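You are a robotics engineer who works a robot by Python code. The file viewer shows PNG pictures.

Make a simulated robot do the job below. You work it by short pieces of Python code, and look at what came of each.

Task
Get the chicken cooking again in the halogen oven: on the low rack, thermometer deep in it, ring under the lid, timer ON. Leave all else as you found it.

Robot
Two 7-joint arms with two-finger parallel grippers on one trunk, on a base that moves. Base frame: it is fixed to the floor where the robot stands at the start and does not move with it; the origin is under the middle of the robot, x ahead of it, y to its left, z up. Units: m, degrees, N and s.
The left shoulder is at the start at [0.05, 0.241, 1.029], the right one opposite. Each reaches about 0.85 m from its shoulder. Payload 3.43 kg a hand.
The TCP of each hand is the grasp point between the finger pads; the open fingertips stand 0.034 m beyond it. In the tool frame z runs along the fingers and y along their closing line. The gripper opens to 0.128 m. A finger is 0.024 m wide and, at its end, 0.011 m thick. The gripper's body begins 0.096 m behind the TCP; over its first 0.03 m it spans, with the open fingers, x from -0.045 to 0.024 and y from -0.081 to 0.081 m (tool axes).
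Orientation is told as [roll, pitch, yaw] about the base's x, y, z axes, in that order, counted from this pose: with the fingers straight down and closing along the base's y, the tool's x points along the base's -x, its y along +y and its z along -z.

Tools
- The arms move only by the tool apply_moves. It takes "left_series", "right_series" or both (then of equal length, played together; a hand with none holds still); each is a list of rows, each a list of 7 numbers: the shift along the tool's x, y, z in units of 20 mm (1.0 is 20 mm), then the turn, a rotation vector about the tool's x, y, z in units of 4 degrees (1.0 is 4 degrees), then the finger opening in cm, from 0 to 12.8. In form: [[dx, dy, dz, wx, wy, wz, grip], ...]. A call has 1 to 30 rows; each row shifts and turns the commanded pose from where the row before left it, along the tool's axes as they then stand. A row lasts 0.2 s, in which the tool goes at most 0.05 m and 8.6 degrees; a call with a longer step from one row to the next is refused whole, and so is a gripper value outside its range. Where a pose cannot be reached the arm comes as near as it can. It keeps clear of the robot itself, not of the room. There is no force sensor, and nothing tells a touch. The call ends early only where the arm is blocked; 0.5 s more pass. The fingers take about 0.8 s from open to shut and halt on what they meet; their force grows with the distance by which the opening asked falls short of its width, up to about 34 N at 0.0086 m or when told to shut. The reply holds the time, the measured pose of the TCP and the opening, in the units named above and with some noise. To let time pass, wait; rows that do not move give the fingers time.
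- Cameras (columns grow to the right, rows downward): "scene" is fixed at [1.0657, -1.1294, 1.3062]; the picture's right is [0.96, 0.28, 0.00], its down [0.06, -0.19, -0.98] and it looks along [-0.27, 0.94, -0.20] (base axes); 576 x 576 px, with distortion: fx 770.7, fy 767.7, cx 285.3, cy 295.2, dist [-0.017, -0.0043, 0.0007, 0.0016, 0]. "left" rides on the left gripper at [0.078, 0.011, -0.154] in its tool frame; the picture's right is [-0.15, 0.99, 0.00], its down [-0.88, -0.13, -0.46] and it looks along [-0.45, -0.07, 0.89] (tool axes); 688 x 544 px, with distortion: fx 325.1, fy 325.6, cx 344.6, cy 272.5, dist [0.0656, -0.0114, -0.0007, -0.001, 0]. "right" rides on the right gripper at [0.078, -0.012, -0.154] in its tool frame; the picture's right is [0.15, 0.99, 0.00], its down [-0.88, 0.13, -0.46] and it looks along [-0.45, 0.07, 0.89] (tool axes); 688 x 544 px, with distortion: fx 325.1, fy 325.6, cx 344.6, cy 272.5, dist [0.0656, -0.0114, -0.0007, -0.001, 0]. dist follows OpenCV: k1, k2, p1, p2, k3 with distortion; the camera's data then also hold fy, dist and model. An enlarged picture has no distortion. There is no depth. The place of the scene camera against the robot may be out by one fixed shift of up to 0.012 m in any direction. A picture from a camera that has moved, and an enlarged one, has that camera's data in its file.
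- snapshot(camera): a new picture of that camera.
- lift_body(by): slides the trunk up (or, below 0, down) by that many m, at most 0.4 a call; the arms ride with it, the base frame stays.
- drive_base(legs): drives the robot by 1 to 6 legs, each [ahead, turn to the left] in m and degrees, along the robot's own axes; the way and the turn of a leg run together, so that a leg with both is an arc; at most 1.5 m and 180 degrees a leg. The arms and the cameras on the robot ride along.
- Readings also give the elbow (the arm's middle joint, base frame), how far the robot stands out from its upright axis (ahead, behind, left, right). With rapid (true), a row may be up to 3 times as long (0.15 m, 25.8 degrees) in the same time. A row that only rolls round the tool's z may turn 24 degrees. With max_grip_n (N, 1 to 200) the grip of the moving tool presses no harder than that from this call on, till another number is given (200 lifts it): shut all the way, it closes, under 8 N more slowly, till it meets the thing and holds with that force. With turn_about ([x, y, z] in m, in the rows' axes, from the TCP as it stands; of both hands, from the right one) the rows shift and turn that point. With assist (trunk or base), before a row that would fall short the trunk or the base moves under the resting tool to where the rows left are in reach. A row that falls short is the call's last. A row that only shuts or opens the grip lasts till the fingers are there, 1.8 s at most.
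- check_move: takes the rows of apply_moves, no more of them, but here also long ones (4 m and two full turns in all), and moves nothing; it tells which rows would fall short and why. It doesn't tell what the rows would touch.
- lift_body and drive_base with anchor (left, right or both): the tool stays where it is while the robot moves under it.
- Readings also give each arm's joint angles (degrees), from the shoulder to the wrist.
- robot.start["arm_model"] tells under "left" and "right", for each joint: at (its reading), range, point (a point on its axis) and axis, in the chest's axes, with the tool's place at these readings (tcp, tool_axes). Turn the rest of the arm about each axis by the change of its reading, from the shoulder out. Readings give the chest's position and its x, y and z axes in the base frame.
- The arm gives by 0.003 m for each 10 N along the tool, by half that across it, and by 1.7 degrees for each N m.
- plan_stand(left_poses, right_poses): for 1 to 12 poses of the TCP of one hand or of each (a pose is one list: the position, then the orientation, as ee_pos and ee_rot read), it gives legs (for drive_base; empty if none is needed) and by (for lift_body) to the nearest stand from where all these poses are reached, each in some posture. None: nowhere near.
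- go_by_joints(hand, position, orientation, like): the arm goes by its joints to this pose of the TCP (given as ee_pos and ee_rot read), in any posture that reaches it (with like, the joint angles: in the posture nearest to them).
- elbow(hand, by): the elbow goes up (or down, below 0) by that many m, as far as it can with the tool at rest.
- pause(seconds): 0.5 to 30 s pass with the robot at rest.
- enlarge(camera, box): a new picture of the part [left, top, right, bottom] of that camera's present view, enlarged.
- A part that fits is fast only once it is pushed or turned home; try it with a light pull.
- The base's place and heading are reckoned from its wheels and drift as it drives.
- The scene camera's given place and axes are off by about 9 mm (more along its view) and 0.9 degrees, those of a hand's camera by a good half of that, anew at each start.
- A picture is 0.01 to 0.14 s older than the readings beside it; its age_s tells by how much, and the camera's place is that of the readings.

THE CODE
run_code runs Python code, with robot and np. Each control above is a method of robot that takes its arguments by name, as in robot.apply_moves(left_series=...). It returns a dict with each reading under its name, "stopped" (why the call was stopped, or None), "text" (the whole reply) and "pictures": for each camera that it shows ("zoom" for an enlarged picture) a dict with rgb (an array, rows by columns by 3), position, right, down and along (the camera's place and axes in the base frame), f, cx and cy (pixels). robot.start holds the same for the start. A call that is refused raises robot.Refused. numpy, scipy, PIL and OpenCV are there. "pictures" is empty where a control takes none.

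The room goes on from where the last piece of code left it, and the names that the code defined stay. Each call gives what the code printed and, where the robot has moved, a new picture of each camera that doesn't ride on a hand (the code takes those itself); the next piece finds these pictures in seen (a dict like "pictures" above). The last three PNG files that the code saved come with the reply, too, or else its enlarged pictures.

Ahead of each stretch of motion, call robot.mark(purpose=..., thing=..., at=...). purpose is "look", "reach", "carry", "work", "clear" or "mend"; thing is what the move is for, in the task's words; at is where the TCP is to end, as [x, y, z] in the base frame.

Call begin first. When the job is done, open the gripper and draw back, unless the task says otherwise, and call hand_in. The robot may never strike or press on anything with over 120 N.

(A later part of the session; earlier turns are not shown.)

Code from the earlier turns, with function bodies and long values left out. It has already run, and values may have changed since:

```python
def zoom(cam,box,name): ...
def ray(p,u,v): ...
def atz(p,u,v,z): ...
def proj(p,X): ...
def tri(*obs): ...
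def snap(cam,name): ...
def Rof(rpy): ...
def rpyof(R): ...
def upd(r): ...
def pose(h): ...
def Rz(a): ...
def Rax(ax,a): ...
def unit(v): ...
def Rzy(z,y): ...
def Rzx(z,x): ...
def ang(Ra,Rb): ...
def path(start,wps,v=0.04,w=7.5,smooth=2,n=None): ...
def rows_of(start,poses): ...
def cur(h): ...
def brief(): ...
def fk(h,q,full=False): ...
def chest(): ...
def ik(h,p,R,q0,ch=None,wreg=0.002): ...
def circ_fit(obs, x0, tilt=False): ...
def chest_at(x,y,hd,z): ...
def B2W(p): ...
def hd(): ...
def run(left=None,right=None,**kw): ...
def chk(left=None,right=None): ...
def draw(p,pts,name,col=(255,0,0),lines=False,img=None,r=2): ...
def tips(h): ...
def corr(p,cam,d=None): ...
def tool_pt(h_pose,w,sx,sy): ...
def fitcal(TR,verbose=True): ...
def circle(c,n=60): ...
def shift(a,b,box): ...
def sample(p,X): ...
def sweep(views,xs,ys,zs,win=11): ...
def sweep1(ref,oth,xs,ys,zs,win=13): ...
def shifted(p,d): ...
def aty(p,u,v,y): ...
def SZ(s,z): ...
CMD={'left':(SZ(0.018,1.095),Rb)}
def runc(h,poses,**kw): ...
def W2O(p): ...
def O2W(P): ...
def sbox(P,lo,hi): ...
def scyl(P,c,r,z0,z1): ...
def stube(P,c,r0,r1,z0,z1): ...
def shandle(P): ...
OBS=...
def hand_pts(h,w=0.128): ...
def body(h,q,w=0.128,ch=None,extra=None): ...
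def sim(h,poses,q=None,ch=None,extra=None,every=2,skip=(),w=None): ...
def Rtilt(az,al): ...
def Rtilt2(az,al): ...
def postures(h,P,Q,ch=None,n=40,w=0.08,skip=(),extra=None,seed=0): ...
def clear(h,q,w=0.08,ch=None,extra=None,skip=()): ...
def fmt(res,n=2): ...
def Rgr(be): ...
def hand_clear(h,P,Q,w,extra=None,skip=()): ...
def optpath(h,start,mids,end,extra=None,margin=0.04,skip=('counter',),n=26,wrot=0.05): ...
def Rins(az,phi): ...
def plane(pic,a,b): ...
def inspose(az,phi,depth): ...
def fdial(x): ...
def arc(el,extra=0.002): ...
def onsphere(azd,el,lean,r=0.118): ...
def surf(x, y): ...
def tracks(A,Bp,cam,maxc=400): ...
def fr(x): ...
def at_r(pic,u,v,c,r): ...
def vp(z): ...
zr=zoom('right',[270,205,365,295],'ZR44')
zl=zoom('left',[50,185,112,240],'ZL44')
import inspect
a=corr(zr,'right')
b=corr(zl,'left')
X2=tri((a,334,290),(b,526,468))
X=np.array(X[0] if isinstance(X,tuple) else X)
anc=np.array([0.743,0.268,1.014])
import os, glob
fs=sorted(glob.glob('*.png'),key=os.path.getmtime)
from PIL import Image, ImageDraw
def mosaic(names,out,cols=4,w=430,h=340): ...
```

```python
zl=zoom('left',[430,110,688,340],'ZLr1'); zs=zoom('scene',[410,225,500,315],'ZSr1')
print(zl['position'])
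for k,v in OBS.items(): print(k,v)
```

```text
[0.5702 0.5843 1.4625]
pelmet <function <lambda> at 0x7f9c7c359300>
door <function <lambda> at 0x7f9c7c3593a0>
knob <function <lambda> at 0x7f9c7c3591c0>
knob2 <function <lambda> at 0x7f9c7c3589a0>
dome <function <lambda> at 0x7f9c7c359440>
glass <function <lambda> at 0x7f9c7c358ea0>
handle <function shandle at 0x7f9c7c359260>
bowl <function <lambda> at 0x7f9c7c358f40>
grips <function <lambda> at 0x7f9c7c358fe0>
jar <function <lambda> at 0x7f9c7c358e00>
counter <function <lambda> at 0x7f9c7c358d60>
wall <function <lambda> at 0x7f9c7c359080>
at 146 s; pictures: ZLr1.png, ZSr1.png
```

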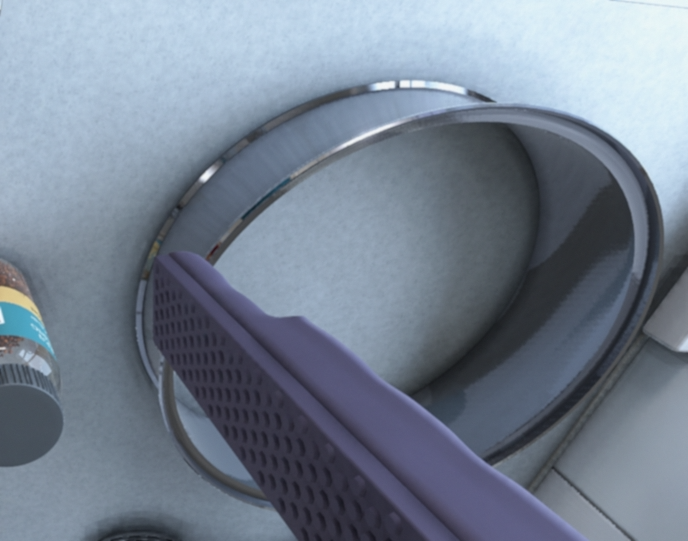

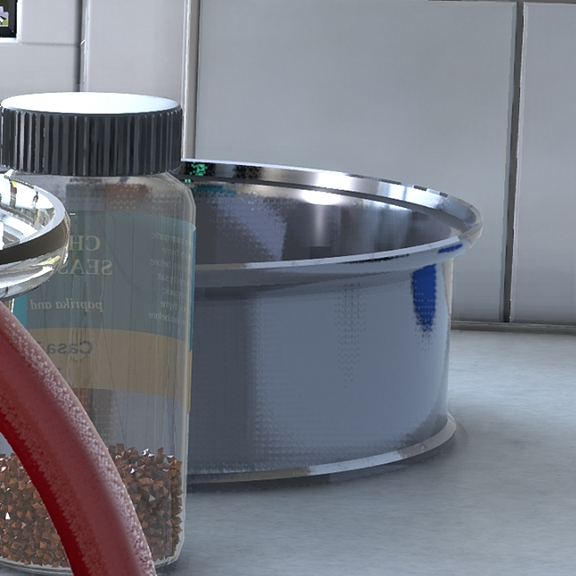

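```python
from scipy.optimize import least_squares
a=corr(zl,'left'); s_=corr(zs,'scene')
bot=[(137,310),(146,256),(170,210),(200,176),(250,137),(300,109),(350,89),(400,80),(450,84),(485,95)]
top=[(520,104),(570,112),(610,133),(645,170),(663,220),(662,270),(648,320),(620,365),(580,405),(530,443),(490,465),(260,503),(220,492),(185,467),(163,425),(159,380),(250,208),(300,172),(350,143),(400,121),(450,108)]
def fitz(p,pts,z):
    P=np.array([atz(p,u,v,z) for u,v in pts])[:,:2]
    f=lambda x: np.linalg.norm(P-x[:2],axis=1)-x[2]
    r=least_squares(f,[P[:,0].mean(),P[:,1].mean(),0.16]); return r.x.round(4),(1000*r.fun).round(1)
print(fitz(a,bot,0.913))
for z in (0.98,0.99,1.0,1.01): print(z,fitz(a,top,z))
for uv in [(483,215),(456,428)]:
    print(aty(s_,*uv,1.0))
```

```text
(array([0.8149, 0.9733, 0.1582]), array([-1.9,  1.3,  2.1,  0.7, -1.5, -1.8, -0.2,  0.7,  0.2,  0.3]))
0.98 (array([0.824 , 0.9906, 0.1717]), array([-0.4,  0.2, -0.7, -1. , -0.5,  0.8,  3.8,  4.1,  0.9, -1.9, -5. ,
       -4.5,  1. ,  3.5,  2.2,  0.5,  0.7, -1.5, -1.4, -0.4, -0.2]))
0.99 (array([0.8187, 0.9821, 0.1681]), array([-0.4,  0.2, -0.7, -1. , -0.5,  0.8,  3.7,  4. ,  0.9, -1.9, -4.9,
       -4.4,  1. ,  3.5,  2.2,  0.5,  0.7, -1.5, -1.4, -0.4, -0.2]))
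1.0 (array([0.8134, 0.9736, 0.1646]), array([-0.4,  0.2, -0.7, -1. , -0.5,  0.7,  3.6,  3.9,  0.8, -1.9, -4.8,
       -4.3,  1. ,  3.4,  2.2,  0.5,  0.6, -1.4, -1.4, -0.4, -0.2]))
1.01 (array([0.808 , 0.9651, 0.161 ]), array([-0.4,  0.2, -0.7, -1. , -0.5,  0.7,  3.5,  3.9,  0.8, -1.8, -4.7,
       -4.2,  1. ,  3.3,  2.1,  0.5,  0.6, -1.4, -1.4, -0.4, -0.2]))
[1.0286 1.     1.0083]
[1.022  1.     0.9162]
at 146 s; pictures: none, as the robot has not moved
```

```python
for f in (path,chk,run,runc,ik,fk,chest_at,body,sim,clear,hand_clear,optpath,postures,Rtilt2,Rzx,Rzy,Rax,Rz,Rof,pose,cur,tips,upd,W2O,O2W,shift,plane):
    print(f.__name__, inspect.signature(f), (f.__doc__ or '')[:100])
RC=np.array([0.814,0.9735])
def ringpose(c,ztop,phi,tau=13,back=0.0):
    e=np.array([np.cos(np.radians(phi)),np.sin(np.radians(phi)),0]); up=np.array([0,0,1.])
    t=np.radians(tau)
    z=-(np.cos(t)*up+np.sin(t)*e)
    y=np.cos(t)*e-np.sin(t)*up
    x=np.cross(y,z)
    R=np.column_stack([x,y,z])
    P=np.array([c[0],c[1],ztop-0.022])+0.155*e-back*z
    return P,R
P,R=ringpose(RC,1.0,200); print(P,R,rpyof(R))
BC=np.array([0.7323,0.2518])
for phi in (180,200,215):
    P,R=ringpose(RC,1.0,phi); P1,_=ringpose(RC,1.0,phi,back=0.10)
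    ps=path(cur('left'),[(P1,R,7),(P,R,7)])
    print(phi,len(ps)); sim('left',ps)
    for ph2 in (150,165,180):
        P2,R2=ringpose(BC,1.22,ph2); P3,_=ringpose(BC,1.185,ph2)
        ps2=path((P,R,7),[(P+[0,0,0.22],R,0),(P2,R2,0),(P3,R2,0)])
        print('  ',ph2); sim('left',ps+ps2)
```

```text
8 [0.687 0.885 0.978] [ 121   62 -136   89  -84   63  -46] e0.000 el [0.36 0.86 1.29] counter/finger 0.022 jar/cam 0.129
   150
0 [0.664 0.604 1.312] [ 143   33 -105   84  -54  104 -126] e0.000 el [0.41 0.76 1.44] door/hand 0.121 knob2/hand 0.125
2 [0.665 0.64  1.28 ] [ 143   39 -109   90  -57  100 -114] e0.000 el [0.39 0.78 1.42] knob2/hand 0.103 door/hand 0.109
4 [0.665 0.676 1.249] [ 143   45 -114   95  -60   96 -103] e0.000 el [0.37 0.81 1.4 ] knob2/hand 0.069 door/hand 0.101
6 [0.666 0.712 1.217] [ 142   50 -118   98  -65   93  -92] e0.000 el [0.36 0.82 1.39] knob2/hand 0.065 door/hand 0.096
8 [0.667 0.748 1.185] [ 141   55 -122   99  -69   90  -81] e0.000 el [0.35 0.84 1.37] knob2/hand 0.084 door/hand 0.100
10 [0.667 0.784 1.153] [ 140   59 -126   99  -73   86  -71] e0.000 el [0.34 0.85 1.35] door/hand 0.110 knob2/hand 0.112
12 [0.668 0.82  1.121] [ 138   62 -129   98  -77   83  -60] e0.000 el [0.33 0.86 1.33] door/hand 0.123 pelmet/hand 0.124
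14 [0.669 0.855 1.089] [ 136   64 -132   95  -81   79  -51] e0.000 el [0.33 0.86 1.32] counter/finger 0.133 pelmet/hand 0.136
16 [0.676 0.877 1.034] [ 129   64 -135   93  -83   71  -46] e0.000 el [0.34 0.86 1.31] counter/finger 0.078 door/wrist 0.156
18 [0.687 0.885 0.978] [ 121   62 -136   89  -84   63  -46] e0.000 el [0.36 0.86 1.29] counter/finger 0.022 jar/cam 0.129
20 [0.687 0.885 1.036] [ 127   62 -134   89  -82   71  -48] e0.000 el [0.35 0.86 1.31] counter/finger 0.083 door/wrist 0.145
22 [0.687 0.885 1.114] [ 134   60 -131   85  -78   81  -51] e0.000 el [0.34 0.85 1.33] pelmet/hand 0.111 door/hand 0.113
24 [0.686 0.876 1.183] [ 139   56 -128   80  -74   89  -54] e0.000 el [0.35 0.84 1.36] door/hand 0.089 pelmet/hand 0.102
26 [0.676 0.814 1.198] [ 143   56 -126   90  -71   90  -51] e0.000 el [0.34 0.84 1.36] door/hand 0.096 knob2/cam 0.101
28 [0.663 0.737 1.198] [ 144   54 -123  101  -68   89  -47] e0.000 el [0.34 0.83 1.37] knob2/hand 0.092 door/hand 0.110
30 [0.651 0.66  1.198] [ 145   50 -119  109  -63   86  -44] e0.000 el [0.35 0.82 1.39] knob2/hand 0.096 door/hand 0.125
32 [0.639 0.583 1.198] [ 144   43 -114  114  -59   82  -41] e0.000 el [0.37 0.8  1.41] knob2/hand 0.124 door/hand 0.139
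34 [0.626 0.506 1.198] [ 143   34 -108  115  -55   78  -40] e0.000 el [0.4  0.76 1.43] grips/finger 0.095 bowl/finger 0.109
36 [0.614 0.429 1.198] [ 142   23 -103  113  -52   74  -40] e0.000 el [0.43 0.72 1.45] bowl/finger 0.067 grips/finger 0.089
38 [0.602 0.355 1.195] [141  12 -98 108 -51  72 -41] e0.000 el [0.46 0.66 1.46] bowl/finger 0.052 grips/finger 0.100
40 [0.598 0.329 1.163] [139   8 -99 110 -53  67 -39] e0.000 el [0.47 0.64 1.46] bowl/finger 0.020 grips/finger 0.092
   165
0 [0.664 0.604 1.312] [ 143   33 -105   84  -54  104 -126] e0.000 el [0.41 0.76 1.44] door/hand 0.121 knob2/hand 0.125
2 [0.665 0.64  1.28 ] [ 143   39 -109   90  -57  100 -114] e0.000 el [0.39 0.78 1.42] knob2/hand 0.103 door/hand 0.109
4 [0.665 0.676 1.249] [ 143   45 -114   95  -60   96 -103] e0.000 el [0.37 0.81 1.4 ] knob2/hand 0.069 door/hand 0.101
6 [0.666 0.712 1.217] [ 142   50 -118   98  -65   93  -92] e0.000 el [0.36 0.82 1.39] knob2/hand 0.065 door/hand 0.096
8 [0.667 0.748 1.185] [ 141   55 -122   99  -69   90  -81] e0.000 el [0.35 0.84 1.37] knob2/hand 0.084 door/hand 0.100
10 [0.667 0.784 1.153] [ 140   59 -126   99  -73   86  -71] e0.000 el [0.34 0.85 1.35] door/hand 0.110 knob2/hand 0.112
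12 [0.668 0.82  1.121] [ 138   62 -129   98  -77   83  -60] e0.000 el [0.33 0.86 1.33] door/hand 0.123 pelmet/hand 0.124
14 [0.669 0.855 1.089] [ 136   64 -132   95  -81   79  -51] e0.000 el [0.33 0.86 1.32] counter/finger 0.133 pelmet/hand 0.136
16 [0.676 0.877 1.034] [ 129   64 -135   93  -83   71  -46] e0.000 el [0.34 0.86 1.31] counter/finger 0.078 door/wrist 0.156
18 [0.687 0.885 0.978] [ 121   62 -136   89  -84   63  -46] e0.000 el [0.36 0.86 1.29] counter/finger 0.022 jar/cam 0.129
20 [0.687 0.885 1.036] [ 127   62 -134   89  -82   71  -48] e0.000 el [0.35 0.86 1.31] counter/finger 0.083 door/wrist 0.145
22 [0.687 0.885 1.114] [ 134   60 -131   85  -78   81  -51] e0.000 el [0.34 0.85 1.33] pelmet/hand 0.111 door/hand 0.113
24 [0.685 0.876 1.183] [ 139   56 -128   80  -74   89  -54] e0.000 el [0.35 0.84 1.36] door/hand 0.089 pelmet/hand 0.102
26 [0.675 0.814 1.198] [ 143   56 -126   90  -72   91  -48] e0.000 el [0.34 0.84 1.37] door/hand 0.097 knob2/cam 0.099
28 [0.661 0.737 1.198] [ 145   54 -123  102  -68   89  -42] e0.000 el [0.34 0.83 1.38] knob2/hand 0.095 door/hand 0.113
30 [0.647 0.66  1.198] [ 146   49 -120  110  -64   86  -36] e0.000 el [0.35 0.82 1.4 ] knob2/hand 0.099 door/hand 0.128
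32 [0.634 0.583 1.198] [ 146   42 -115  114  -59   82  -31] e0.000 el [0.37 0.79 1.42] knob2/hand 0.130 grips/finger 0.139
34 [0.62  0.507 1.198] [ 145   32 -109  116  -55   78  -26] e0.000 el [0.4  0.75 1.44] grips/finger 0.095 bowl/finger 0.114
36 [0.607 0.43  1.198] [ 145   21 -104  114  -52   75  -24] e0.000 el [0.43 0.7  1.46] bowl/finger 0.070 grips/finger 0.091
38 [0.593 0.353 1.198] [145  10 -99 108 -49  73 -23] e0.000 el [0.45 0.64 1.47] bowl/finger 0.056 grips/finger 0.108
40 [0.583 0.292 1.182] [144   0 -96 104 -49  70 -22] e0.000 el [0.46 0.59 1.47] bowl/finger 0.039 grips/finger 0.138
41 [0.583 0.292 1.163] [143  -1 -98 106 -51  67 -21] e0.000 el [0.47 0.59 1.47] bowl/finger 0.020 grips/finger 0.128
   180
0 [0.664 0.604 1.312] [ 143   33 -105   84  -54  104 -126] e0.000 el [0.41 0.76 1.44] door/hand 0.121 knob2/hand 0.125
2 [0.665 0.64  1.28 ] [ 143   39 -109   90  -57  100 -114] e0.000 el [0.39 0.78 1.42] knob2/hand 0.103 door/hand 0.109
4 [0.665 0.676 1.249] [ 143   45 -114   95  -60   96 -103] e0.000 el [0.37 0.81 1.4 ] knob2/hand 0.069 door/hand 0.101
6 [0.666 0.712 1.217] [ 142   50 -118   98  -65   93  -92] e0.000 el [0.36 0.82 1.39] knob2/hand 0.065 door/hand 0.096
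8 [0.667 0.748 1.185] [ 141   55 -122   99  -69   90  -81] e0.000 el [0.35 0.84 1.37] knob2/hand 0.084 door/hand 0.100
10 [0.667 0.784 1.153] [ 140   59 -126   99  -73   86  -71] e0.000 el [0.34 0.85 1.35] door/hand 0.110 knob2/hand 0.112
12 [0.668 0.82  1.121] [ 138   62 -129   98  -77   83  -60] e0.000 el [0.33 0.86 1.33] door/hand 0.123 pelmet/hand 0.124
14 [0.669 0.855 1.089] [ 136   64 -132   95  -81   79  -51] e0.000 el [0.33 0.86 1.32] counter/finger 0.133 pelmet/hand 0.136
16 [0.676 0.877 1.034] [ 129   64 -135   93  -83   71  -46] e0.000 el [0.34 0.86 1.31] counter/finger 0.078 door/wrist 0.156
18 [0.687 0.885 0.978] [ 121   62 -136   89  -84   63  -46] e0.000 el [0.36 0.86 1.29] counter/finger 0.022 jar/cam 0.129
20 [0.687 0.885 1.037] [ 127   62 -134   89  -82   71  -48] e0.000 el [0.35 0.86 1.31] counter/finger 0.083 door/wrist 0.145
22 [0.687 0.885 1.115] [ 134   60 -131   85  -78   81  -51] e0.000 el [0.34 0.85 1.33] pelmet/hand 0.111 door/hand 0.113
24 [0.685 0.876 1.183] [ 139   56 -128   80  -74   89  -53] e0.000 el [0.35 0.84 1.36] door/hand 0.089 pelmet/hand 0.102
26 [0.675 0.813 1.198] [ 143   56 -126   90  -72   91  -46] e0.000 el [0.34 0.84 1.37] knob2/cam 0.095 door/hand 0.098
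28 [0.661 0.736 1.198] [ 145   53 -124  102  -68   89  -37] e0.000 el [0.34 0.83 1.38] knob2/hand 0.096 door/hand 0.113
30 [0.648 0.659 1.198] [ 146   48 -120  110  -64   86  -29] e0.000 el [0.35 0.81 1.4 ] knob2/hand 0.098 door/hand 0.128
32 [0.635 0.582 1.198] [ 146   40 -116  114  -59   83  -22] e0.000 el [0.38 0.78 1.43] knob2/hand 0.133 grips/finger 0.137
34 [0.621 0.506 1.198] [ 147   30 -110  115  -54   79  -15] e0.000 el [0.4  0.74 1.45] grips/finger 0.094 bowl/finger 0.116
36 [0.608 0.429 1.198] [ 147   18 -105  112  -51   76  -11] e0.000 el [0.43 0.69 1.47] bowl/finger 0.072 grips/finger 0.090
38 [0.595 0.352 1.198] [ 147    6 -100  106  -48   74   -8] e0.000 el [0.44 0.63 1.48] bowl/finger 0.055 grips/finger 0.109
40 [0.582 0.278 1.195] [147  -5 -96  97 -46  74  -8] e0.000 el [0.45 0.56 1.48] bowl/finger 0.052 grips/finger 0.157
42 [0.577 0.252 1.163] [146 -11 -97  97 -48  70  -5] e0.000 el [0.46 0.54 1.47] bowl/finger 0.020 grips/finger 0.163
at 146 s; pictures: none, as the robot has not moved
```

```python
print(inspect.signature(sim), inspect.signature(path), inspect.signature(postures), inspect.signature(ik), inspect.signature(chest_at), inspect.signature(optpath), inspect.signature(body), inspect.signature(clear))
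print(robot.start['arm_model']['right'])
for P,rpy in [((0.68,-0.02,1.31),(0,-30,0)),((0.70,-0.04,1.30),(0,-40,-5))]:
    ps=path(cur('right'),[(np.array([0.72,0.23,1.21]),Rof((0,-16,-10)),7),(np.array(P),Rof(rpy),7)])
    print(P,rpy,len(ps)); sim('right',ps,skip=3)
```

```text
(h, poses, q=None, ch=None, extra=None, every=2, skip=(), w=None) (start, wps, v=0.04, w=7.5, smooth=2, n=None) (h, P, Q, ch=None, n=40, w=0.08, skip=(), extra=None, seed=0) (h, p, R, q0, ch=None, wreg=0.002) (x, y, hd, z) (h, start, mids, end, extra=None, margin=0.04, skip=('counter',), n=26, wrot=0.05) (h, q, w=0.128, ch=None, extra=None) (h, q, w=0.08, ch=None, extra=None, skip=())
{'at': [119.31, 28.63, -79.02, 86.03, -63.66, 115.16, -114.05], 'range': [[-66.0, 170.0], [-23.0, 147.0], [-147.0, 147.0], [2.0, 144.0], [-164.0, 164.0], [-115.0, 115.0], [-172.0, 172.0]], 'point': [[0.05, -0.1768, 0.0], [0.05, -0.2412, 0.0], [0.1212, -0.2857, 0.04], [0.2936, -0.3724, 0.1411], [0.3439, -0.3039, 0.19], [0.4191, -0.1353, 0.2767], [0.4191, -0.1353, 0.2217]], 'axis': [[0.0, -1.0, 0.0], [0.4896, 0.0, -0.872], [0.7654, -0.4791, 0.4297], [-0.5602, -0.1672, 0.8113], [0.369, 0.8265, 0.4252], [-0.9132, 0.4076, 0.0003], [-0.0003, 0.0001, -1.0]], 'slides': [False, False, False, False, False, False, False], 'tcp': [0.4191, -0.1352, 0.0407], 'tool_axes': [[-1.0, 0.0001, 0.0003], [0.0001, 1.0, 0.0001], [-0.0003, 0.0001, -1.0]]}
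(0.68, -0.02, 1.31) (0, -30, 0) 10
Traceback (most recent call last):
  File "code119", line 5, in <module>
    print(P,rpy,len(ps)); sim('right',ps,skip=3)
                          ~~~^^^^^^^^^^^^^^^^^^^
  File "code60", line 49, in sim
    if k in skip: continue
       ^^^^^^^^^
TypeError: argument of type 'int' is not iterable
at 146 s; pictures: none, as the robot has not moved
```

```python
for P,rpy in [((0.68,-0.02,1.31),(0,-30,0)),((0.70,-0.04,1.30),(0,-40,-5))]:
    ps=path(cur('right'),[(np.array([0.72,0.23,1.21]),Rof((0,-16,-10)),7),(np.array(P),Rof(rpy),7)])
    print(P,rpy,len(ps)); sim('right',ps,every=3)
```

```text
(0.68, -0.02, 1.31) (0, -30, 0) 10
0 [0.734 0.258 1.168] [ 131   40 -104  113  -70   91  -86] e0.000 el [ 0.63 -0.03  1.38] door/hand 0.088 bowl/finger 0.091
3 [0.711 0.173 1.233] [ 142   55 -100  120  -67  102  -95] e0.000 el [ 0.58 -0.1   1.37] bowl/finger 0.096 knob/hand 0.106
6 [0.694 0.068 1.275] [ 151   73  -96  122  -69  114 -112] e0.000 el [ 0.52 -0.17  1.32] knob/hand 0.122 bowl/finger 0.138
9 [ 0.68 -0.02  1.31] [ 169   85 -107  118  -76  114 -133] e0.035 el [ 0.49 -0.19  1.27] knob/finger 0.118 door/finger 0.135
(0.7, -0.04, 1.3) (0, -40, -5) 10
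0 [0.734 0.257 1.169] [ 131   40 -104  113  -70   91  -86] e0.000 el [ 0.63 -0.03  1.38] door/hand 0.088 bowl/finger 0.092
3 [0.715 0.166 1.231] [ 142   56 -101  122  -70  102  -94] e0.000 el [ 0.58 -0.11  1.37] bowl/finger 0.094 knob/hand 0.108
6 [0.707 0.054 1.269] [ 151   76  -96  127  -76  113 -111] e0.000 el [ 0.52 -0.17  1.3 ] knob/hand 0.119 bowl/finger 0.133
9 [ 0.7  -0.04  1.3 ] [  63   98   -2  123  -81  112 -134] e0.000 el [ 0.45 -0.2   1.26] knob/finger 0.137 door/finger 0.147
at 146 s; pictures: none, as the robot has not moved
```

```python
def Rlean(alpha,lam,flip):
    a=np.radians(alpha); l=np.radians(lam)
    d=np.array([np.cos(a),np.sin(a),0]); up=np.array([0,0,1.])
    z=np.sin(l)*d-np.cos(l)*up
    x=-(np.cos(l)*d+np.sin(l)*up)
    if flip: x=-x
    return np.column_stack([x,np.cross(z,x),z])
H0=np.array([0.853,-0.189,1.187]); H1=np.array([0.7323,0.2518,1.41])
r=postures('right',H0,Rlean(0,55,True),n=20)
print(type(r), r[:3] if r is not None else None)
r=ik('right',H0,Rlean(0,55,True),np.array([100,60,-90,90,0,40,60.])); print(r)
```

```text
<class 'list'> [(array([ 0.4828, -0.1618,  1.0809]), array([   1.8684,   59.6498,   54.1198,  105.1776, -119.3488,   90.6446,
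         -1.8366]), [(np.float64(0.014732581111046559), 'handle', 'finger'), (np.float64(0.03608708680208163), 'dome', 'finger')]), (array([ 0.4387, -0.1885,  1.1186]), array([ 158.1924,  113.9695, -114.7022,  105.1934, -110.3873,   78.9845,
          3.5804]), [(np.float64(0.014732994948612039), 'handle', 'finger'), (np.float64(0.036087058646297035), 'dome', 'finger')]), (array([ 0.4358, -0.19  ,  1.1219]), array([ 156.1297,  113.5972, -113.5402,  105.1934, -109.7632,   78.1025,
          3.9091]), [(np.float64(0.01473293505637464), 'handle', 'finger'), (np.float64(0.036087208167908794), 'dome', 'finger')])]
(array([ 88.3088, 112.5077, -70.6035, 105.1955, -92.5862,  52.5415,
         9.4187]), np.float64(8.199032927081217e-07), np.float64(0.00010116432438452035))
at 146 s; pictures: none, as the robot has not moved
```

```python
LIM={h:np.array(robot.start['arm_model'][h]['range']) for h in ('left','right')}
print(LIM['left'])
def margin(h,q): return float(np.min(np.minimum(q-LIM[h][:,0],LIM[h][:,1]-q)))
def best(h,P,R,ch=None,n=14,seed=0):
    rs=np.random.RandomState(seed); out=None
    for i in range(n):
        q0=np.array([rs.uniform(20,160),rs.uniform(0,110),rs.uniform(-130,-10),rs.uniform(40,120),rs.uniform(-120,60),rs.uniform(0,100),rs.uniform(-120,120)])
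        q,e,er=ik(h,P,R,q0,ch=ch)
        if e<0.001 and er<0.02:
            m=margin(h,q)
            if out is None or m>out[0]: out=(round(m),q.round().astype(int).tolist())
    return out
for lam in (55,70):
    print('pick',lam,best('right',H0,Rlean(0,lam,True)))
    for turn in (0,-20,-35,-50):
        print(lam,turn,best('right',H1,Rlean(turn,lam,True)), best('left',H1,Rlean(turn,lam,True)))
```

```text
[[ -66.  170.]
 [ -23.  147.]
 [-147.  147.]
 [   2.  144.]
 [-164.  164.]
 [-115.  115.]
 [-172.  172.]]
pick 55 (36, [100, 111, -78, 105, -96, 57, 9])
55 0 (14, [156, 37, -95, 110, -84, 100, 81]) (12, [154, -11, -93, 71, -77, 77, 73])
55 -20 (9, [161, 23, -106, 102, -79, 106, 94]) (24, [145, 1, -87, 81, -80, 67, 59])
55 -35 (5, [164, 13, -115, 93, -74, 110, 101]) (29, [139, 6, -83, 84, -77, 61, 43])
55 -50 (2, [168, 0, -130, 82, -62, 109, 104]) (33, [136, 10, -86, 81, -61, 54, 19])
pick 70 (28, [102, 119, -88, 112, -102, 35, 11])
70 0 (15, [154, 39, -93, 123, -98, 100, 90]) (15, [148, -8, -87, 86, 78, -81, -92])
70 -20 (8, [162, 22, -107, 113, -90, 106, 102]) (28, [141, 5, -84, 97, -105, 64, 78])
70 -35 (4, [166, 10, -117, 102, -82, 109, 108]) (35, [134, 12, -82, 100, -102, 52, 62])
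70 -50 (1, [165, -1, -125, 90, -75, 114, 110]) (40, [129, 17, -82, 97, -85, 39, 37])
at 146 s; pictures: none, as the robot has not moved
```

```python
Pk=np.array([0.69,-0.08,1.27]); Rk=Rlean(10,42,True)
print(rpyof(Rk))
Rm1=Rof((0,-16,-11))@Rax([0,0,1],25)
Rm2=Rlean(0,28,False)@Rax([0,0,1],105)
print(rpyof(Rm1),rpyof(Rm2))
psR=path(cur('right'),[(np.array([0.725,0.235,1.20]),Rm1,7),(np.array([0.70,0.07,1.24]),Rm2,7),(Pk,Rk,7)])
print(len(psR)); sim('right',psR,every=2)
chk(right=psR)
```

```text
[   0.   42. -170.]
[  6.9096 -14.4664 -36.878 ] [  27.1847    6.9792 -103.3106]
23
0 [0.737 0.263 1.16 ] [ 130   39 -105  113  -70   89  -81] e0.000 el [ 0.63 -0.03  1.38] bowl/finger 0.083 door/hand 0.083
2 [0.729 0.243 1.188] [ 136   42 -105  115  -68   92  -68] e0.000 el [ 0.62 -0.04  1.39] door/hand 0.077 pelmet/hand 0.090
4 [0.722 0.215 1.205] [ 140   47 -106  118  -67   94  -55] e0.000 el [ 0.59 -0.07  1.39] door/hand 0.076 bowl/finger 0.084
6 [0.717 0.18  1.213] [ 145   55 -107  122  -68   95  -44] e0.000 el [ 0.57 -0.11  1.38] bowl/finger 0.072 door/hand 0.084
8 [0.711 0.145 1.222] [ 149   63 -107  126  -69   98  -33] e0.000 el [ 0.55 -0.14  1.36] bowl/finger 0.069 knob/hand 0.073
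10 [0.706 0.11  1.23 ] [ 153   70 -107  128  -71  102  -22] e0.000 el [ 0.53 -0.16  1.33] bowl/finger 0.075 knob/hand 0.076
12 [0.701 0.076 1.238] [ 156   77 -106  129  -73  106  -12] e0.000 el [ 0.51 -0.18  1.3 ] bowl/finger 0.083 knob/hand 0.089
14 [0.698 0.043 1.245] [ 159   84 -105  129  -74  110   -5] e0.000 el [ 0.5  -0.19  1.27] bowl/finger 0.094 knob/hand 0.115
16 [0.696 0.01  1.252] [ 161   91 -103  128  -76  113    2] e0.000 el [ 0.48 -0.2   1.23] bowl/finger 0.111 grips/finger 0.134
18 [ 0.694 -0.023  1.259] [149  97 -87 126 -78 114   9] e0.000 el [ 0.47 -0.2   1.21] dome/finger 0.132 bowl/finger 0.132
20 [ 0.692 -0.055  1.265] [146 102 -80 123 -80 114  15] e0.000 el [ 0.45 -0.2   1.19] handle/finger 0.120 dome/finger 0.124
22 [ 0.69 -0.08  1.27] [145 105 -78 121 -82 114  21] e0.000 el [ 0.44 -0.2   1.18] handle/finger 0.106 dome/finger 0.122
23 rows: every row is in reach
at 146 s; pictures: scene
```

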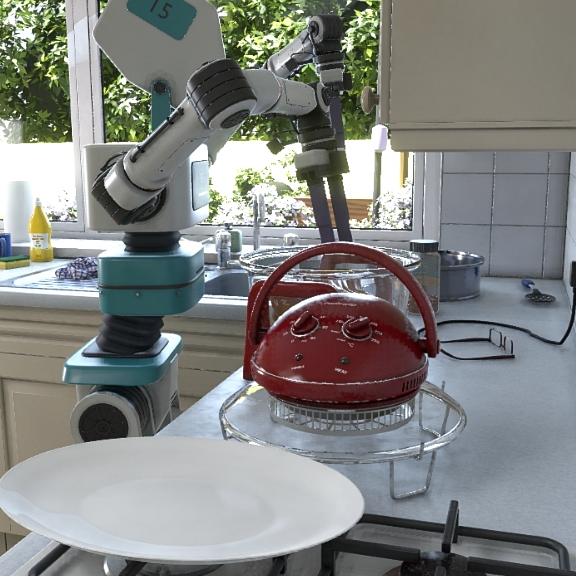

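```python
b=body('right',np.array([100,60,-90,90,0,40,60.]))
print(type(b), b[:3], len(b))
print(chest_at(0.2897,0.3203,14.4,1.223))
def track(h,poses,ch,q0=None,seed=0,n=10):
    # best chain of postures through the key poses
    rs=np.random.RandomState(seed); res=None
    for i in range(n):
        q=np.array([rs.uniform(40,150),rs.uniform(20,110),rs.uniform(-120,-30),rs.uniform(60,120),rs.uniform(-120,-30),rs.uniform(30,100),rs.uniform(-30,60)]) if q0 is None else q0
        ms=[];qs=[];ok=True
        for P,R in poses:
            q,e,er=ik(h,P,R,q,ch=ch)
            if e>0.002 or er>0.03: ok=False;break
            ms.append(margin(h,q)); qs.append(q)
        if ok and (res is None or min(ms)>res[0]): res=(min(ms),qs)
        if q0 is not None: break
    return res
def lidkeys(lam,turn):
    return [(H0,Rlean(0,lam,True)),(np.array([0.83,-0.189,1.27]),Rlean(0,lam,True)),(np.array([0.76,-0.15,1.44]),Rlean(turn*0.3,lam,True)),(np.array([0.72,0.05,1.44]),Rlean(turn*0.7,lam,True)),(np.array([0.72,0.2518,1.44]),Rlean(turn,lam,True)),(H1,Rlean(turn,lam,True))]
import time; t0=time.time()
for (x,y,hd_) in [(0.2897,0.3203,14.4),(0.19,0.295,14.4),(0.12,0.277,14.4),(0.15,0.30,0),(0.08,0.30,0),(0.2,0.31,0),(0.2,0.31,-15),(0.1,0.31,-15)]:
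    ch=chest_at(x,y,hd_,1.223)
    for lam in (60,75):
        r=track('right',lidkeys(lam,-35),ch,n=4)
        print((x,y,hd_),lam,None if r is None else (round(r[0]),r[1][0].round().astype(int).tolist(),r[1][-1].round().astype(int).tolist()))
print(time.time()-t0)
```

```text
<class 'tuple'> (array([[ 0.3993,  0.1013,  1.2232,  0.05  ],
       [ 0.4318,  0.0715,  1.2275,  0.05  ],
       [ 0.4644,  0.0416,  1.2317,  0.05  ],
       [ 0.497 ,  0.0118,  1.236 ,  0.05  ],
       [ 0.5295, -0.0181,  1.2403,  0.05  ],
       [ 0.5621, -0.0479,  1.2446,  0.05  ],
       [ 0.5946, -0.0777,  1.2488,  0.05  ],
       [ 0.6272, -0.1076,  1.2531,  0.05  ],
       [ 0.6272, -0.1076,  1.2531,  0.065 ],
       [ 0.6272, -0.1076,  1.2531,  0.065 ],
       [ 0.6272, -0.1076,  1.2531,  0.065 ],
       [ 0.6272, -0.1076,  1.2531,  0.065 ],
       [ 0.6272, -0.1076,  1.2531,  0.065 ],
       [ 0.6272, -0.1076,  1.2531,  0.065 ],
       [ 0.6272, -0.1076,  1.2531,  0.065 ],
       [ 0.6272, -0.1076,  1.2531,  0.065 ],
       [ 0.6272, -0.1076,  1.2531,  0.042 ],
       [ 0.6593, -0.0799,  1.2598,  0.042 ],
       [ 0.6915, -0.0522,  1.2665,  0.042 ],
       [ 0.7236, -0.0246,  1.2732,  0.042 ],
       [ 0.7558,  0.0031,  1.28  ,  0.042 ],
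       [ 0.7879,  0.0308,  1.2867,  0.042 ],
       [ 0.8201,  0.0584,  1.2934,  0.042 ],
       [ 0.8522,  0.0861,  1.3001,  0.042 ],
       [ 0.8522,  0.0861,  1.3001,  0.052 ],
       [ 0.8522,  0.0861,  1.3001,  0.052 ],
       [ 0.8522,  0.0861,  1.3001,  0.052 ],
       [ 0.8522,  0.0861,  1.3001,  0.052 ],
       [ 0.8522,  0.0861,  1.3001,  0.052 ],
       [ 0.8522,  0.0861,  1.3001,  0.052 ],
       [ 0.8522,  0.0861,  1.3001,  0.052 ],
       [ 0.8522,  0.0861,  1.3001,  0.052 ],
       [ 0.9205,  0.2232,  1.3537,  0.011 ],
       [ 0.9223,  0.2424,  1.3549,  0.011 ],
       [ 0.9242,  0.2616,  1.356 ,  0.011 ],
       [ 0.9261,  0.2809,  1.3572,  0.011 ],
       [ 0.9279,  0.3001,  1.3583,  0.011 ],
       [ 0.9298,  0.3193,  1.3595,  0.011 ],
       [ 0.9316,  0.3385,  1.3606,  0.011 ],
       [ 0.8118,  0.2391,  1.2637,  0.011 ],
       [ 0.8137,  0.2583,  1.2649,  0.011 ],
       [ 0.8155,  0.2775,  1.266 ,  0.011 ],
       [ 0.8174,  0.2967,  1.2672,  0.011 ],
       [ 0.8192,  0.3159,  1.2683,  0.011 ],
       [ 0.8211,  0.3352,  1.2695,  0.011 ],
       [ 0.8229,  0.3544,  1.2706,  0.011 ],
       [ 0.896 ,  0.2025,  1.3702,  0.02  ],
       [ 0.8938,  0.1796,  1.3688,  0.02  ],
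       [ 0.9189,  0.2019,  1.3424,  0.02  ],
       [ 0.9167,  0.1791,  1.3411,  0.02  ],
       [ 0.8711,  0.2061,  1.3496,  0.02  ],
       [ 0.8689,  0.1832,  1.3482,  0.02  ],
       [ 0.894 ,  0.2055,  1.3219,  0.02  ],
       [ 0.8918,  0.1827,  1.3205,  0.02  ],
       [ 0.8462,  0.2097,  1.329 ,  0.02  ],
       [ 0.844 ,  0.1869,  1.3277,  0.02  ],
       [ 0.8691,  0.2092,  1.3013,  0.02  ],
       [ 0.8669,  0.1863,  1.2999,  0.02  ],
       [ 0.8213,  0.2134,  1.3084,  0.02  ],
       [ 0.8191,  0.1905,  1.3071,  0.02  ],
       [ 0.8442,  0.2128,  1.2807,  0.02  ],
       [ 0.842 ,  0.19  ,  1.2793,  0.02  ],
       [ 0.7965,  0.217 ,  1.2878,  0.02  ],
       [ 0.7943,  0.1942,  1.2865,  0.02  ],
       [ 0.8194,  0.2165,  1.2601,  0.02  ],
       [ 0.8172,  0.1936,  1.2587,  0.02  ],
       [ 0.9204,  0.1561,  1.2474,  0.028 ],
       [ 0.8898,  0.1459,  1.2651,  0.02  ],
       [ 0.8585,  0.1517,  1.304 ,  0.045 ]]), ['upper', 'upper', 'upper', 'upper', 'upper', 'upper', 'upper', 'upper', 'elbow', 'elbow', 'elbow', 'elbow', 'elbow', 'elbow', 'elbow', 'elbow', 'fore', 'fore', 'fore', 'fore', 'fore', 'fore', 'fore', 'fore', 'wrist', 'wrist', 'wrist', 'wrist', 'wrist', 'wrist', 'wrist', 'wrist', 'finger', 'finger', 'finger', 'finger', 'finger', 'finger', 'finger', 'finger', 'finger', 'finger', 'finger', 'finger', 'finger', 'finger', 'hand', 'hand', 'hand', 'hand', 'hand', 'hand', 'hand', 'hand', 'hand', 'hand', 'hand', 'hand', 'hand', 'hand', 'hand', 'hand', 'hand', 'hand', 'hand', 'hand', 'cam', 'cam', 'hand'], array([[ 0.3835,  0.1637,  1.2232],
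       [ 0.3993,  0.1013,  1.2232],
       [ 0.4635,  0.0345,  1.2313],
       [ 0.6272, -0.1076,  1.2531],
       [ 0.7086, -0.0554,  1.2693],
       [ 0.8522,  0.0861,  1.3001],
       [ 0.8575,  0.1407,  1.3033]])) 3
(array([0.2897, 0.3203, 1.223 ]), array([[ 0.9686, -0.2487,  0.    ],
       [ 0.2487,  0.9686,  0.    ],
       [ 0.    ,  0.    ,  1.    ]]))
(0.2897, 0.3203, 14.4) 60 None
(0.2897, 0.3203, 14.4) 75 None
(0.19, 0.295, 14.4) 60 (1, [121, 96, -103, 94, -106, 50, 15], [145, 10, -108, 77, -97, 112, 94])
(0.19, 0.295, 14.4) 75 (1, [122, 103, -111, 101, -120, 30, 25], [145, 9, -112, 88, -107, 113, 101])
(0.12, 0.277, 14.4) 60 (2, [117, 83, -105, 80, -103, 43, 16], [132, 5, -99, 58, -115, 112, 82])
(0.12, 0.277, 14.4) 75 (1, [91, 89, -86, 88, -124, 24, 35], [130, 7, -102, 71, -127, 113, 88])
(0.15, 0.3, 0) 60 (10, [108, 63, -102, 71, -95, 37, 13], [134, -8, -98, 51, -109, 104, 79])
(0.15, 0.3, 0) 75 (7, [102, 69, -101, 80, -120, 18, 35], [130, -5, -97, 65, -126, 107, 87])
(0.08, 0.3, 0) 60 None
(0.08, 0.3, 0) 75 (9, [90, 55, -84, 57, -101, 20, 8], [121, -13, -91, 43, -139, 98, 75])
(0.2, 0.31, 0) 60 (4, [112, 73, -104, 83, -98, 39, 16], [138, -2, -96, 67, -105, 110, 87])
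(0.2, 0.31, 0) 75 (1, [106, 79, -104, 91, -122, 20, 37], [135, -1, -96, 79, -120, 113, 93])
(0.2, 0.31, -15) 60 (2, [98, 46, -88, 66, -95, 40, 8], [138, -20, -92, 48, -105, 101, 78])
(0.2, 0.31, -15) 75 (6, [98, 52, -99, 75, -114, 16, 30], [137, -17, -96, 63, -116, 100, 89])
(0.1, 0.31, -15) 60 None
(0.1, 0.31, -15) 75 None
68.22302913665771
at 146 s; pictures: none, as the robot has not moved
```

```python
Pk=np.array([0.715,-0.075,1.245]); Rk=Rlean(5,42,True)
psR=path(cur('right'),[(np.array([0.728,0.235,1.195]),Rm1,7),(np.array([0.715,0.07,1.215]),Rlean(0,30,False)@Rax([0,0,1],105),7),(Pk,Rk,7)])
print(len(psR)); sim('right',psR,every=3)
chk(right=psR)
P,R=ringpose(RC,1.0,200); P1,_=ringpose(RC,1.0,200,back=0.10)
psL=path(cur('left'),[(P1,R,7)]); print(len(psL),P1); chk(left=psL)
```

```text
24
0 [0.738 0.263 1.159] [ 130   39 -105  113  -70   89  -82] e0.000 el [ 0.63 -0.03  1.38] bowl/finger 0.082 door/hand 0.083
3 [0.728 0.231 1.193] [ 137   44 -106  116  -68   93  -62] e0.000 el [ 0.61 -0.05  1.39] door/hand 0.074 pelmet/hand 0.088
6 [0.724 0.182 1.201] [ 143   55 -107  123  -70   94  -44] e0.000 el [ 0.58 -0.11  1.37] bowl/finger 0.064 door/hand 0.078
9 [0.72  0.132 1.208] [ 148   67 -108  129  -74   97  -28] e0.000 el [ 0.54 -0.15  1.34] bowl/finger 0.053 knob/hand 0.067
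12 [0.716 0.081 1.214] [ 153   78 -108  132  -78  102  -14] e0.000 el [ 0.51 -0.18  1.29] bowl/finger 0.057 knob/hand 0.079
15 [0.715 0.035 1.222] [ 156   89 -106  132  -81  107   -3] e0.000 el [ 0.49 -0.19  1.24] bowl/finger 0.072 grips/finger 0.101
18 [ 0.715 -0.009  1.231] [ 158   97 -103  130  -84  110    8] e0.000 el [ 0.47 -0.2   1.2 ] bowl/finger 0.099 dome/finger 0.110
21 [ 0.715 -0.053  1.24 ] [160 104 -99 127 -88 112  19] e0.000 el [ 0.46 -0.2   1.17] dome/finger 0.096 handle/finger 0.101
23 [ 0.715 -0.075  1.245] [161 106 -97 125 -91 113  25] e0.000 el [ 0.45 -0.2   1.16] handle/finger 0.084 dome/finger 0.093
24 rows: every row is in reach
14 [0.6472 0.9128 1.0754]
14 rows: every row is in reach
at 146 s; pictures: scene
```

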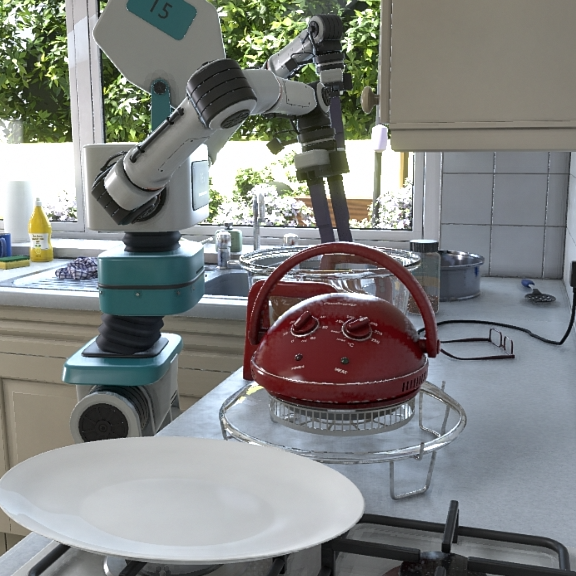

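```python
robot.mark(purpose='clear',thing='thermometer',at=[float(x) for x in Pk])
run(right=psR)
robot.mark(purpose='reach',thing='ring',at=[float(x) for x in P])
run(left=psL)
brief()
pR=snap('right','R60'); pL=snap('left','L60')
```

```text
left [0.6642, 0.5954, 1.3201] [-0.1, -7.2, 14.4] w 0.1279 q [142.7, 31.3, -104.1, 82.1, -53.1, 105.8, -128.7] el [0.4115, 0.749, 1.4372]
right [0.7141, -0.0757, 1.2452] [0.0, 41.7, -174.9] w 0.0703 q [141.5, 106.0, -81.7, 124.8, -87.7, 108.2, 24.8] el [0.4319, -0.2026, 1.1736]
base [0.2897, 0.3203, 14.4] chest [0.2917, 0.3228, 1.2213] t 151.3 stopped None
left [0.6484, 0.9126, 1.0739] [-13.0, 0.1, 109.8] w 0.0698 q [127.4, 72.6, -122.2, 89.1, -83.9, 81.9, -70.5] el [0.3004, 0.8742, 1.2826]
right [0.714, -0.0755, 1.2449] [-0.1, 41.7, -174.9] w 0.0703 q [141.5, 106.2, -81.8, 125.0, -87.7, 108.0, 24.8] el [0.4309, -0.2041, 1.1675]
base [0.2897, 0.3203, 14.4] chest [0.2921, 0.3229, 1.2228] t 155.1 stopped None
left [0.6484, 0.9126, 1.0739] [-13.0, 0.1, 109.8] w 0.0698 q [127.4, 72.6, -122.2, 89.1, -83.9, 81.9, -70.5] el [0.3004, 0.8742, 1.2826]
right [0.714, -0.0755, 1.2449] [-0.1, 41.7, -174.9] w 0.0703 q [141.5, 106.2, -81.8, 125.0, -87.7, 108.0, 24.8] el [0.4309, -0.2041, 1.1675]
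base [0.2897, 0.3203, 14.4] chest [0.2921, 0.3229, 1.2228] t 155.1 stopped None
at 155 s; pictures: scene, R60.png, L60.png
```

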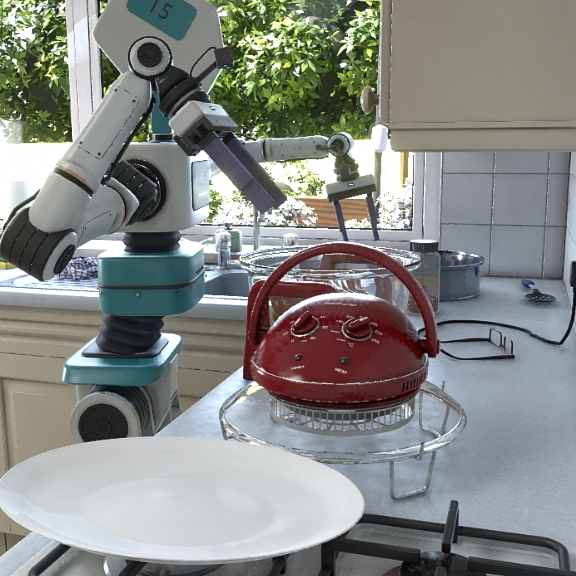

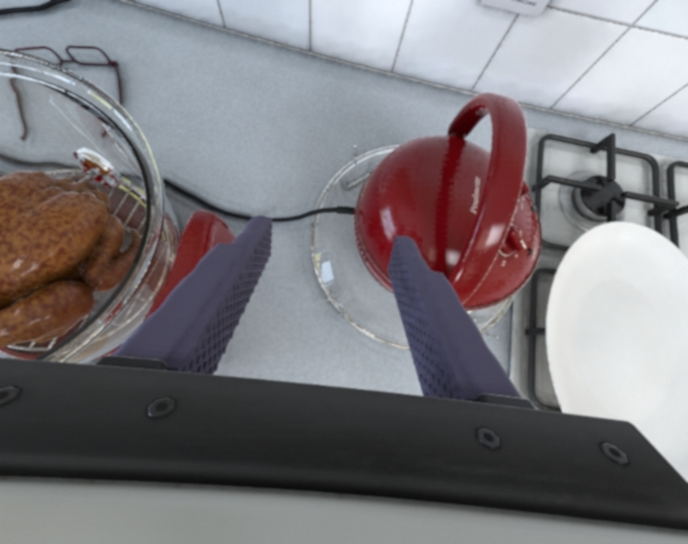

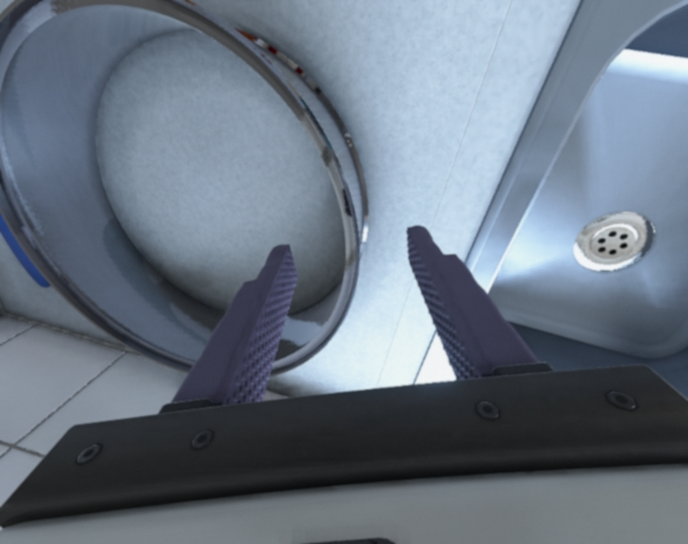

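```python
zl=zoom('left',[0,0,480,380],'ZL61'); a=corr(zl,'left')
def circ3(c,z,r,n=90):
    t=np.linspace(0,2*np.pi,n,endpoint=False); return np.column_stack([c[0]+r*np.cos(t),c[1]+r*np.sin(t),np.full(n,z)])
def overlay(p,sets,name,scale=2):
    im=Image.fromarray(p['rgb']).convert('RGB'); im=im.resize((im.width*scale,im.height*scale),Image.LANCZOS); d=ImageDraw.Draw(im)
    for pts,col in sets:
        for X in pts:
            if (np.array(X)-np.array(p['position']))@np.array(p['along'])<0.02: continue
            u,v=np.ravel(proj(p,X))[:2]; u=(u+0.5)*scale-0.5; v=(v+0.5)*scale-0.5
            d.ellipse([u-1.5,v-1.5,u+1.5,v+1.5],fill=col)
    im.save(name+'.png')
overlay(a,[(circ3(RC,1.0,0.165),(255,0,0)),(circ3(RC,0.913,0.158),(0,255,0)),(circ3(RC,0.91,0.150),(255,255,0))],'o1')
```

```text
at 155 s; pictures: ZL61.png, o1.png
```

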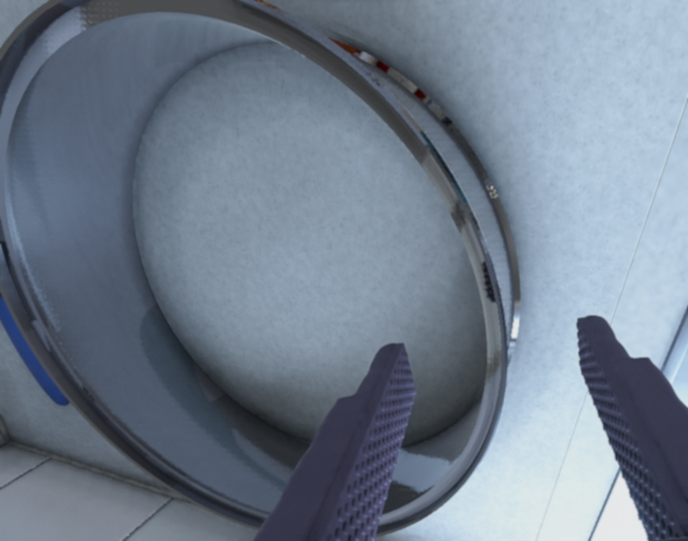

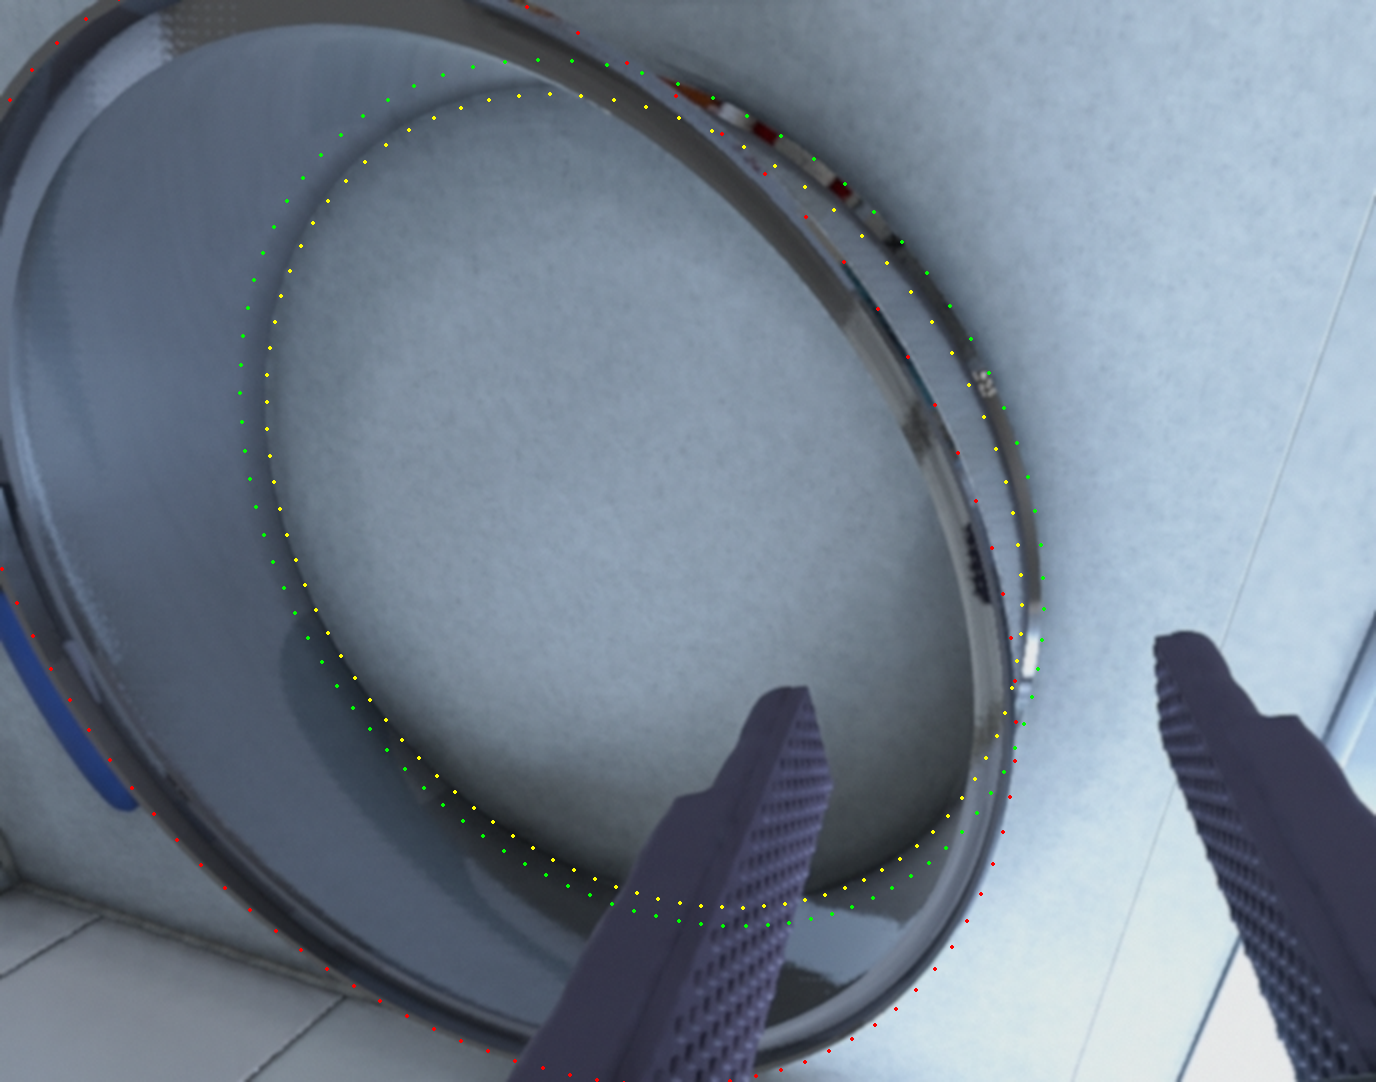

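```python
RC=np.array([0.8135,0.972])
P,R=ringpose(RC,1.0,200)
CMD['left']=pose('left')
ps=path(cur('left'),[(P,R,4.5)],v=0.03)
runc('left',ps)
runc('left',[(P,R,0)])
brief()
pL=snap('left','L62')
```

```text
left [0.668  0.9209 0.9788] [-13.1, -0.1, 109.9] w 0.045 dev [0.1524 1.9131 0.8   ] 0.2
left [0.6677 0.9208 0.9788] [-12.1, 0.0, 109.9] w 0.0161 dev [-0.1476  1.8131  0.8   ] 0.9
left [0.6677, 0.9208, 0.9788] [-12.1, 0.0, 109.9] w 0.0161 q [113.8, 69.6, -124.0, 85.1, -84.8, 67.9, -70.9] el [0.3238, 0.8715, 1.2645]
right [0.714, -0.0756, 1.2449] [-0.1, 41.7, -175.0] w 0.0703 q [141.5, 106.2, -81.8, 125.0, -87.7, 108.0, 24.8] el [0.4309, -0.2041, 1.1675]
base [0.2897, 0.3203, 14.4] chest [0.2921, 0.3229, 1.2228] t 157.4 stopped None
at 157 s; pictures: scene, L62.png
```

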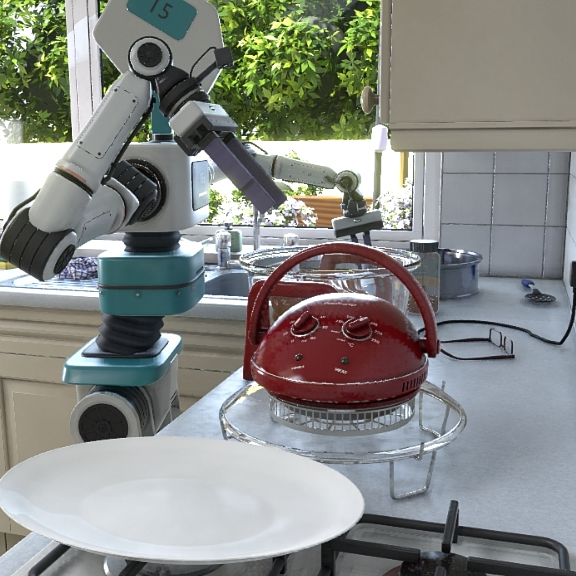

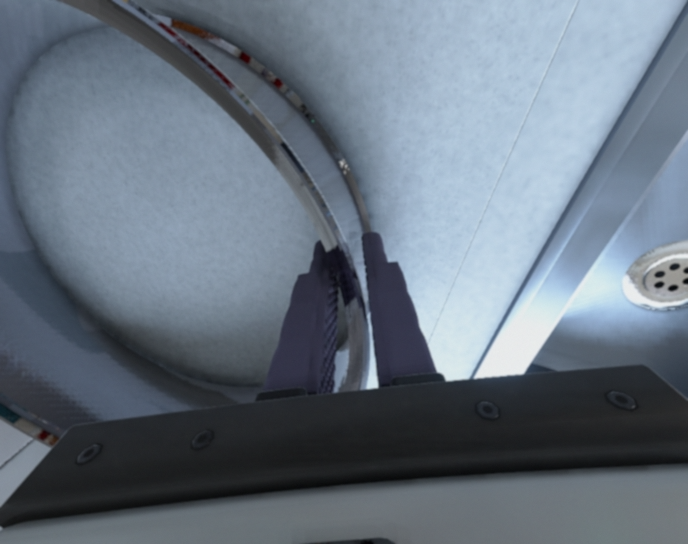

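```python
zs2=zoom('scene',[410,225,500,315],'ZSr2')
zl=zoom('left',[0,0,500,400],'ZL62'); a=corr(zl,'left')
overlay(a,[(circ3(RC,1.0,0.165),(255,0,0)),(circ3(RC,0.913,0.158),(0,255,0)),(circ3(RC,0.91,0.150),(255,255,0))],'o1')
```

```text
at 157 s; pictures: ZSr2.png, ZL62.png, o1.png
```

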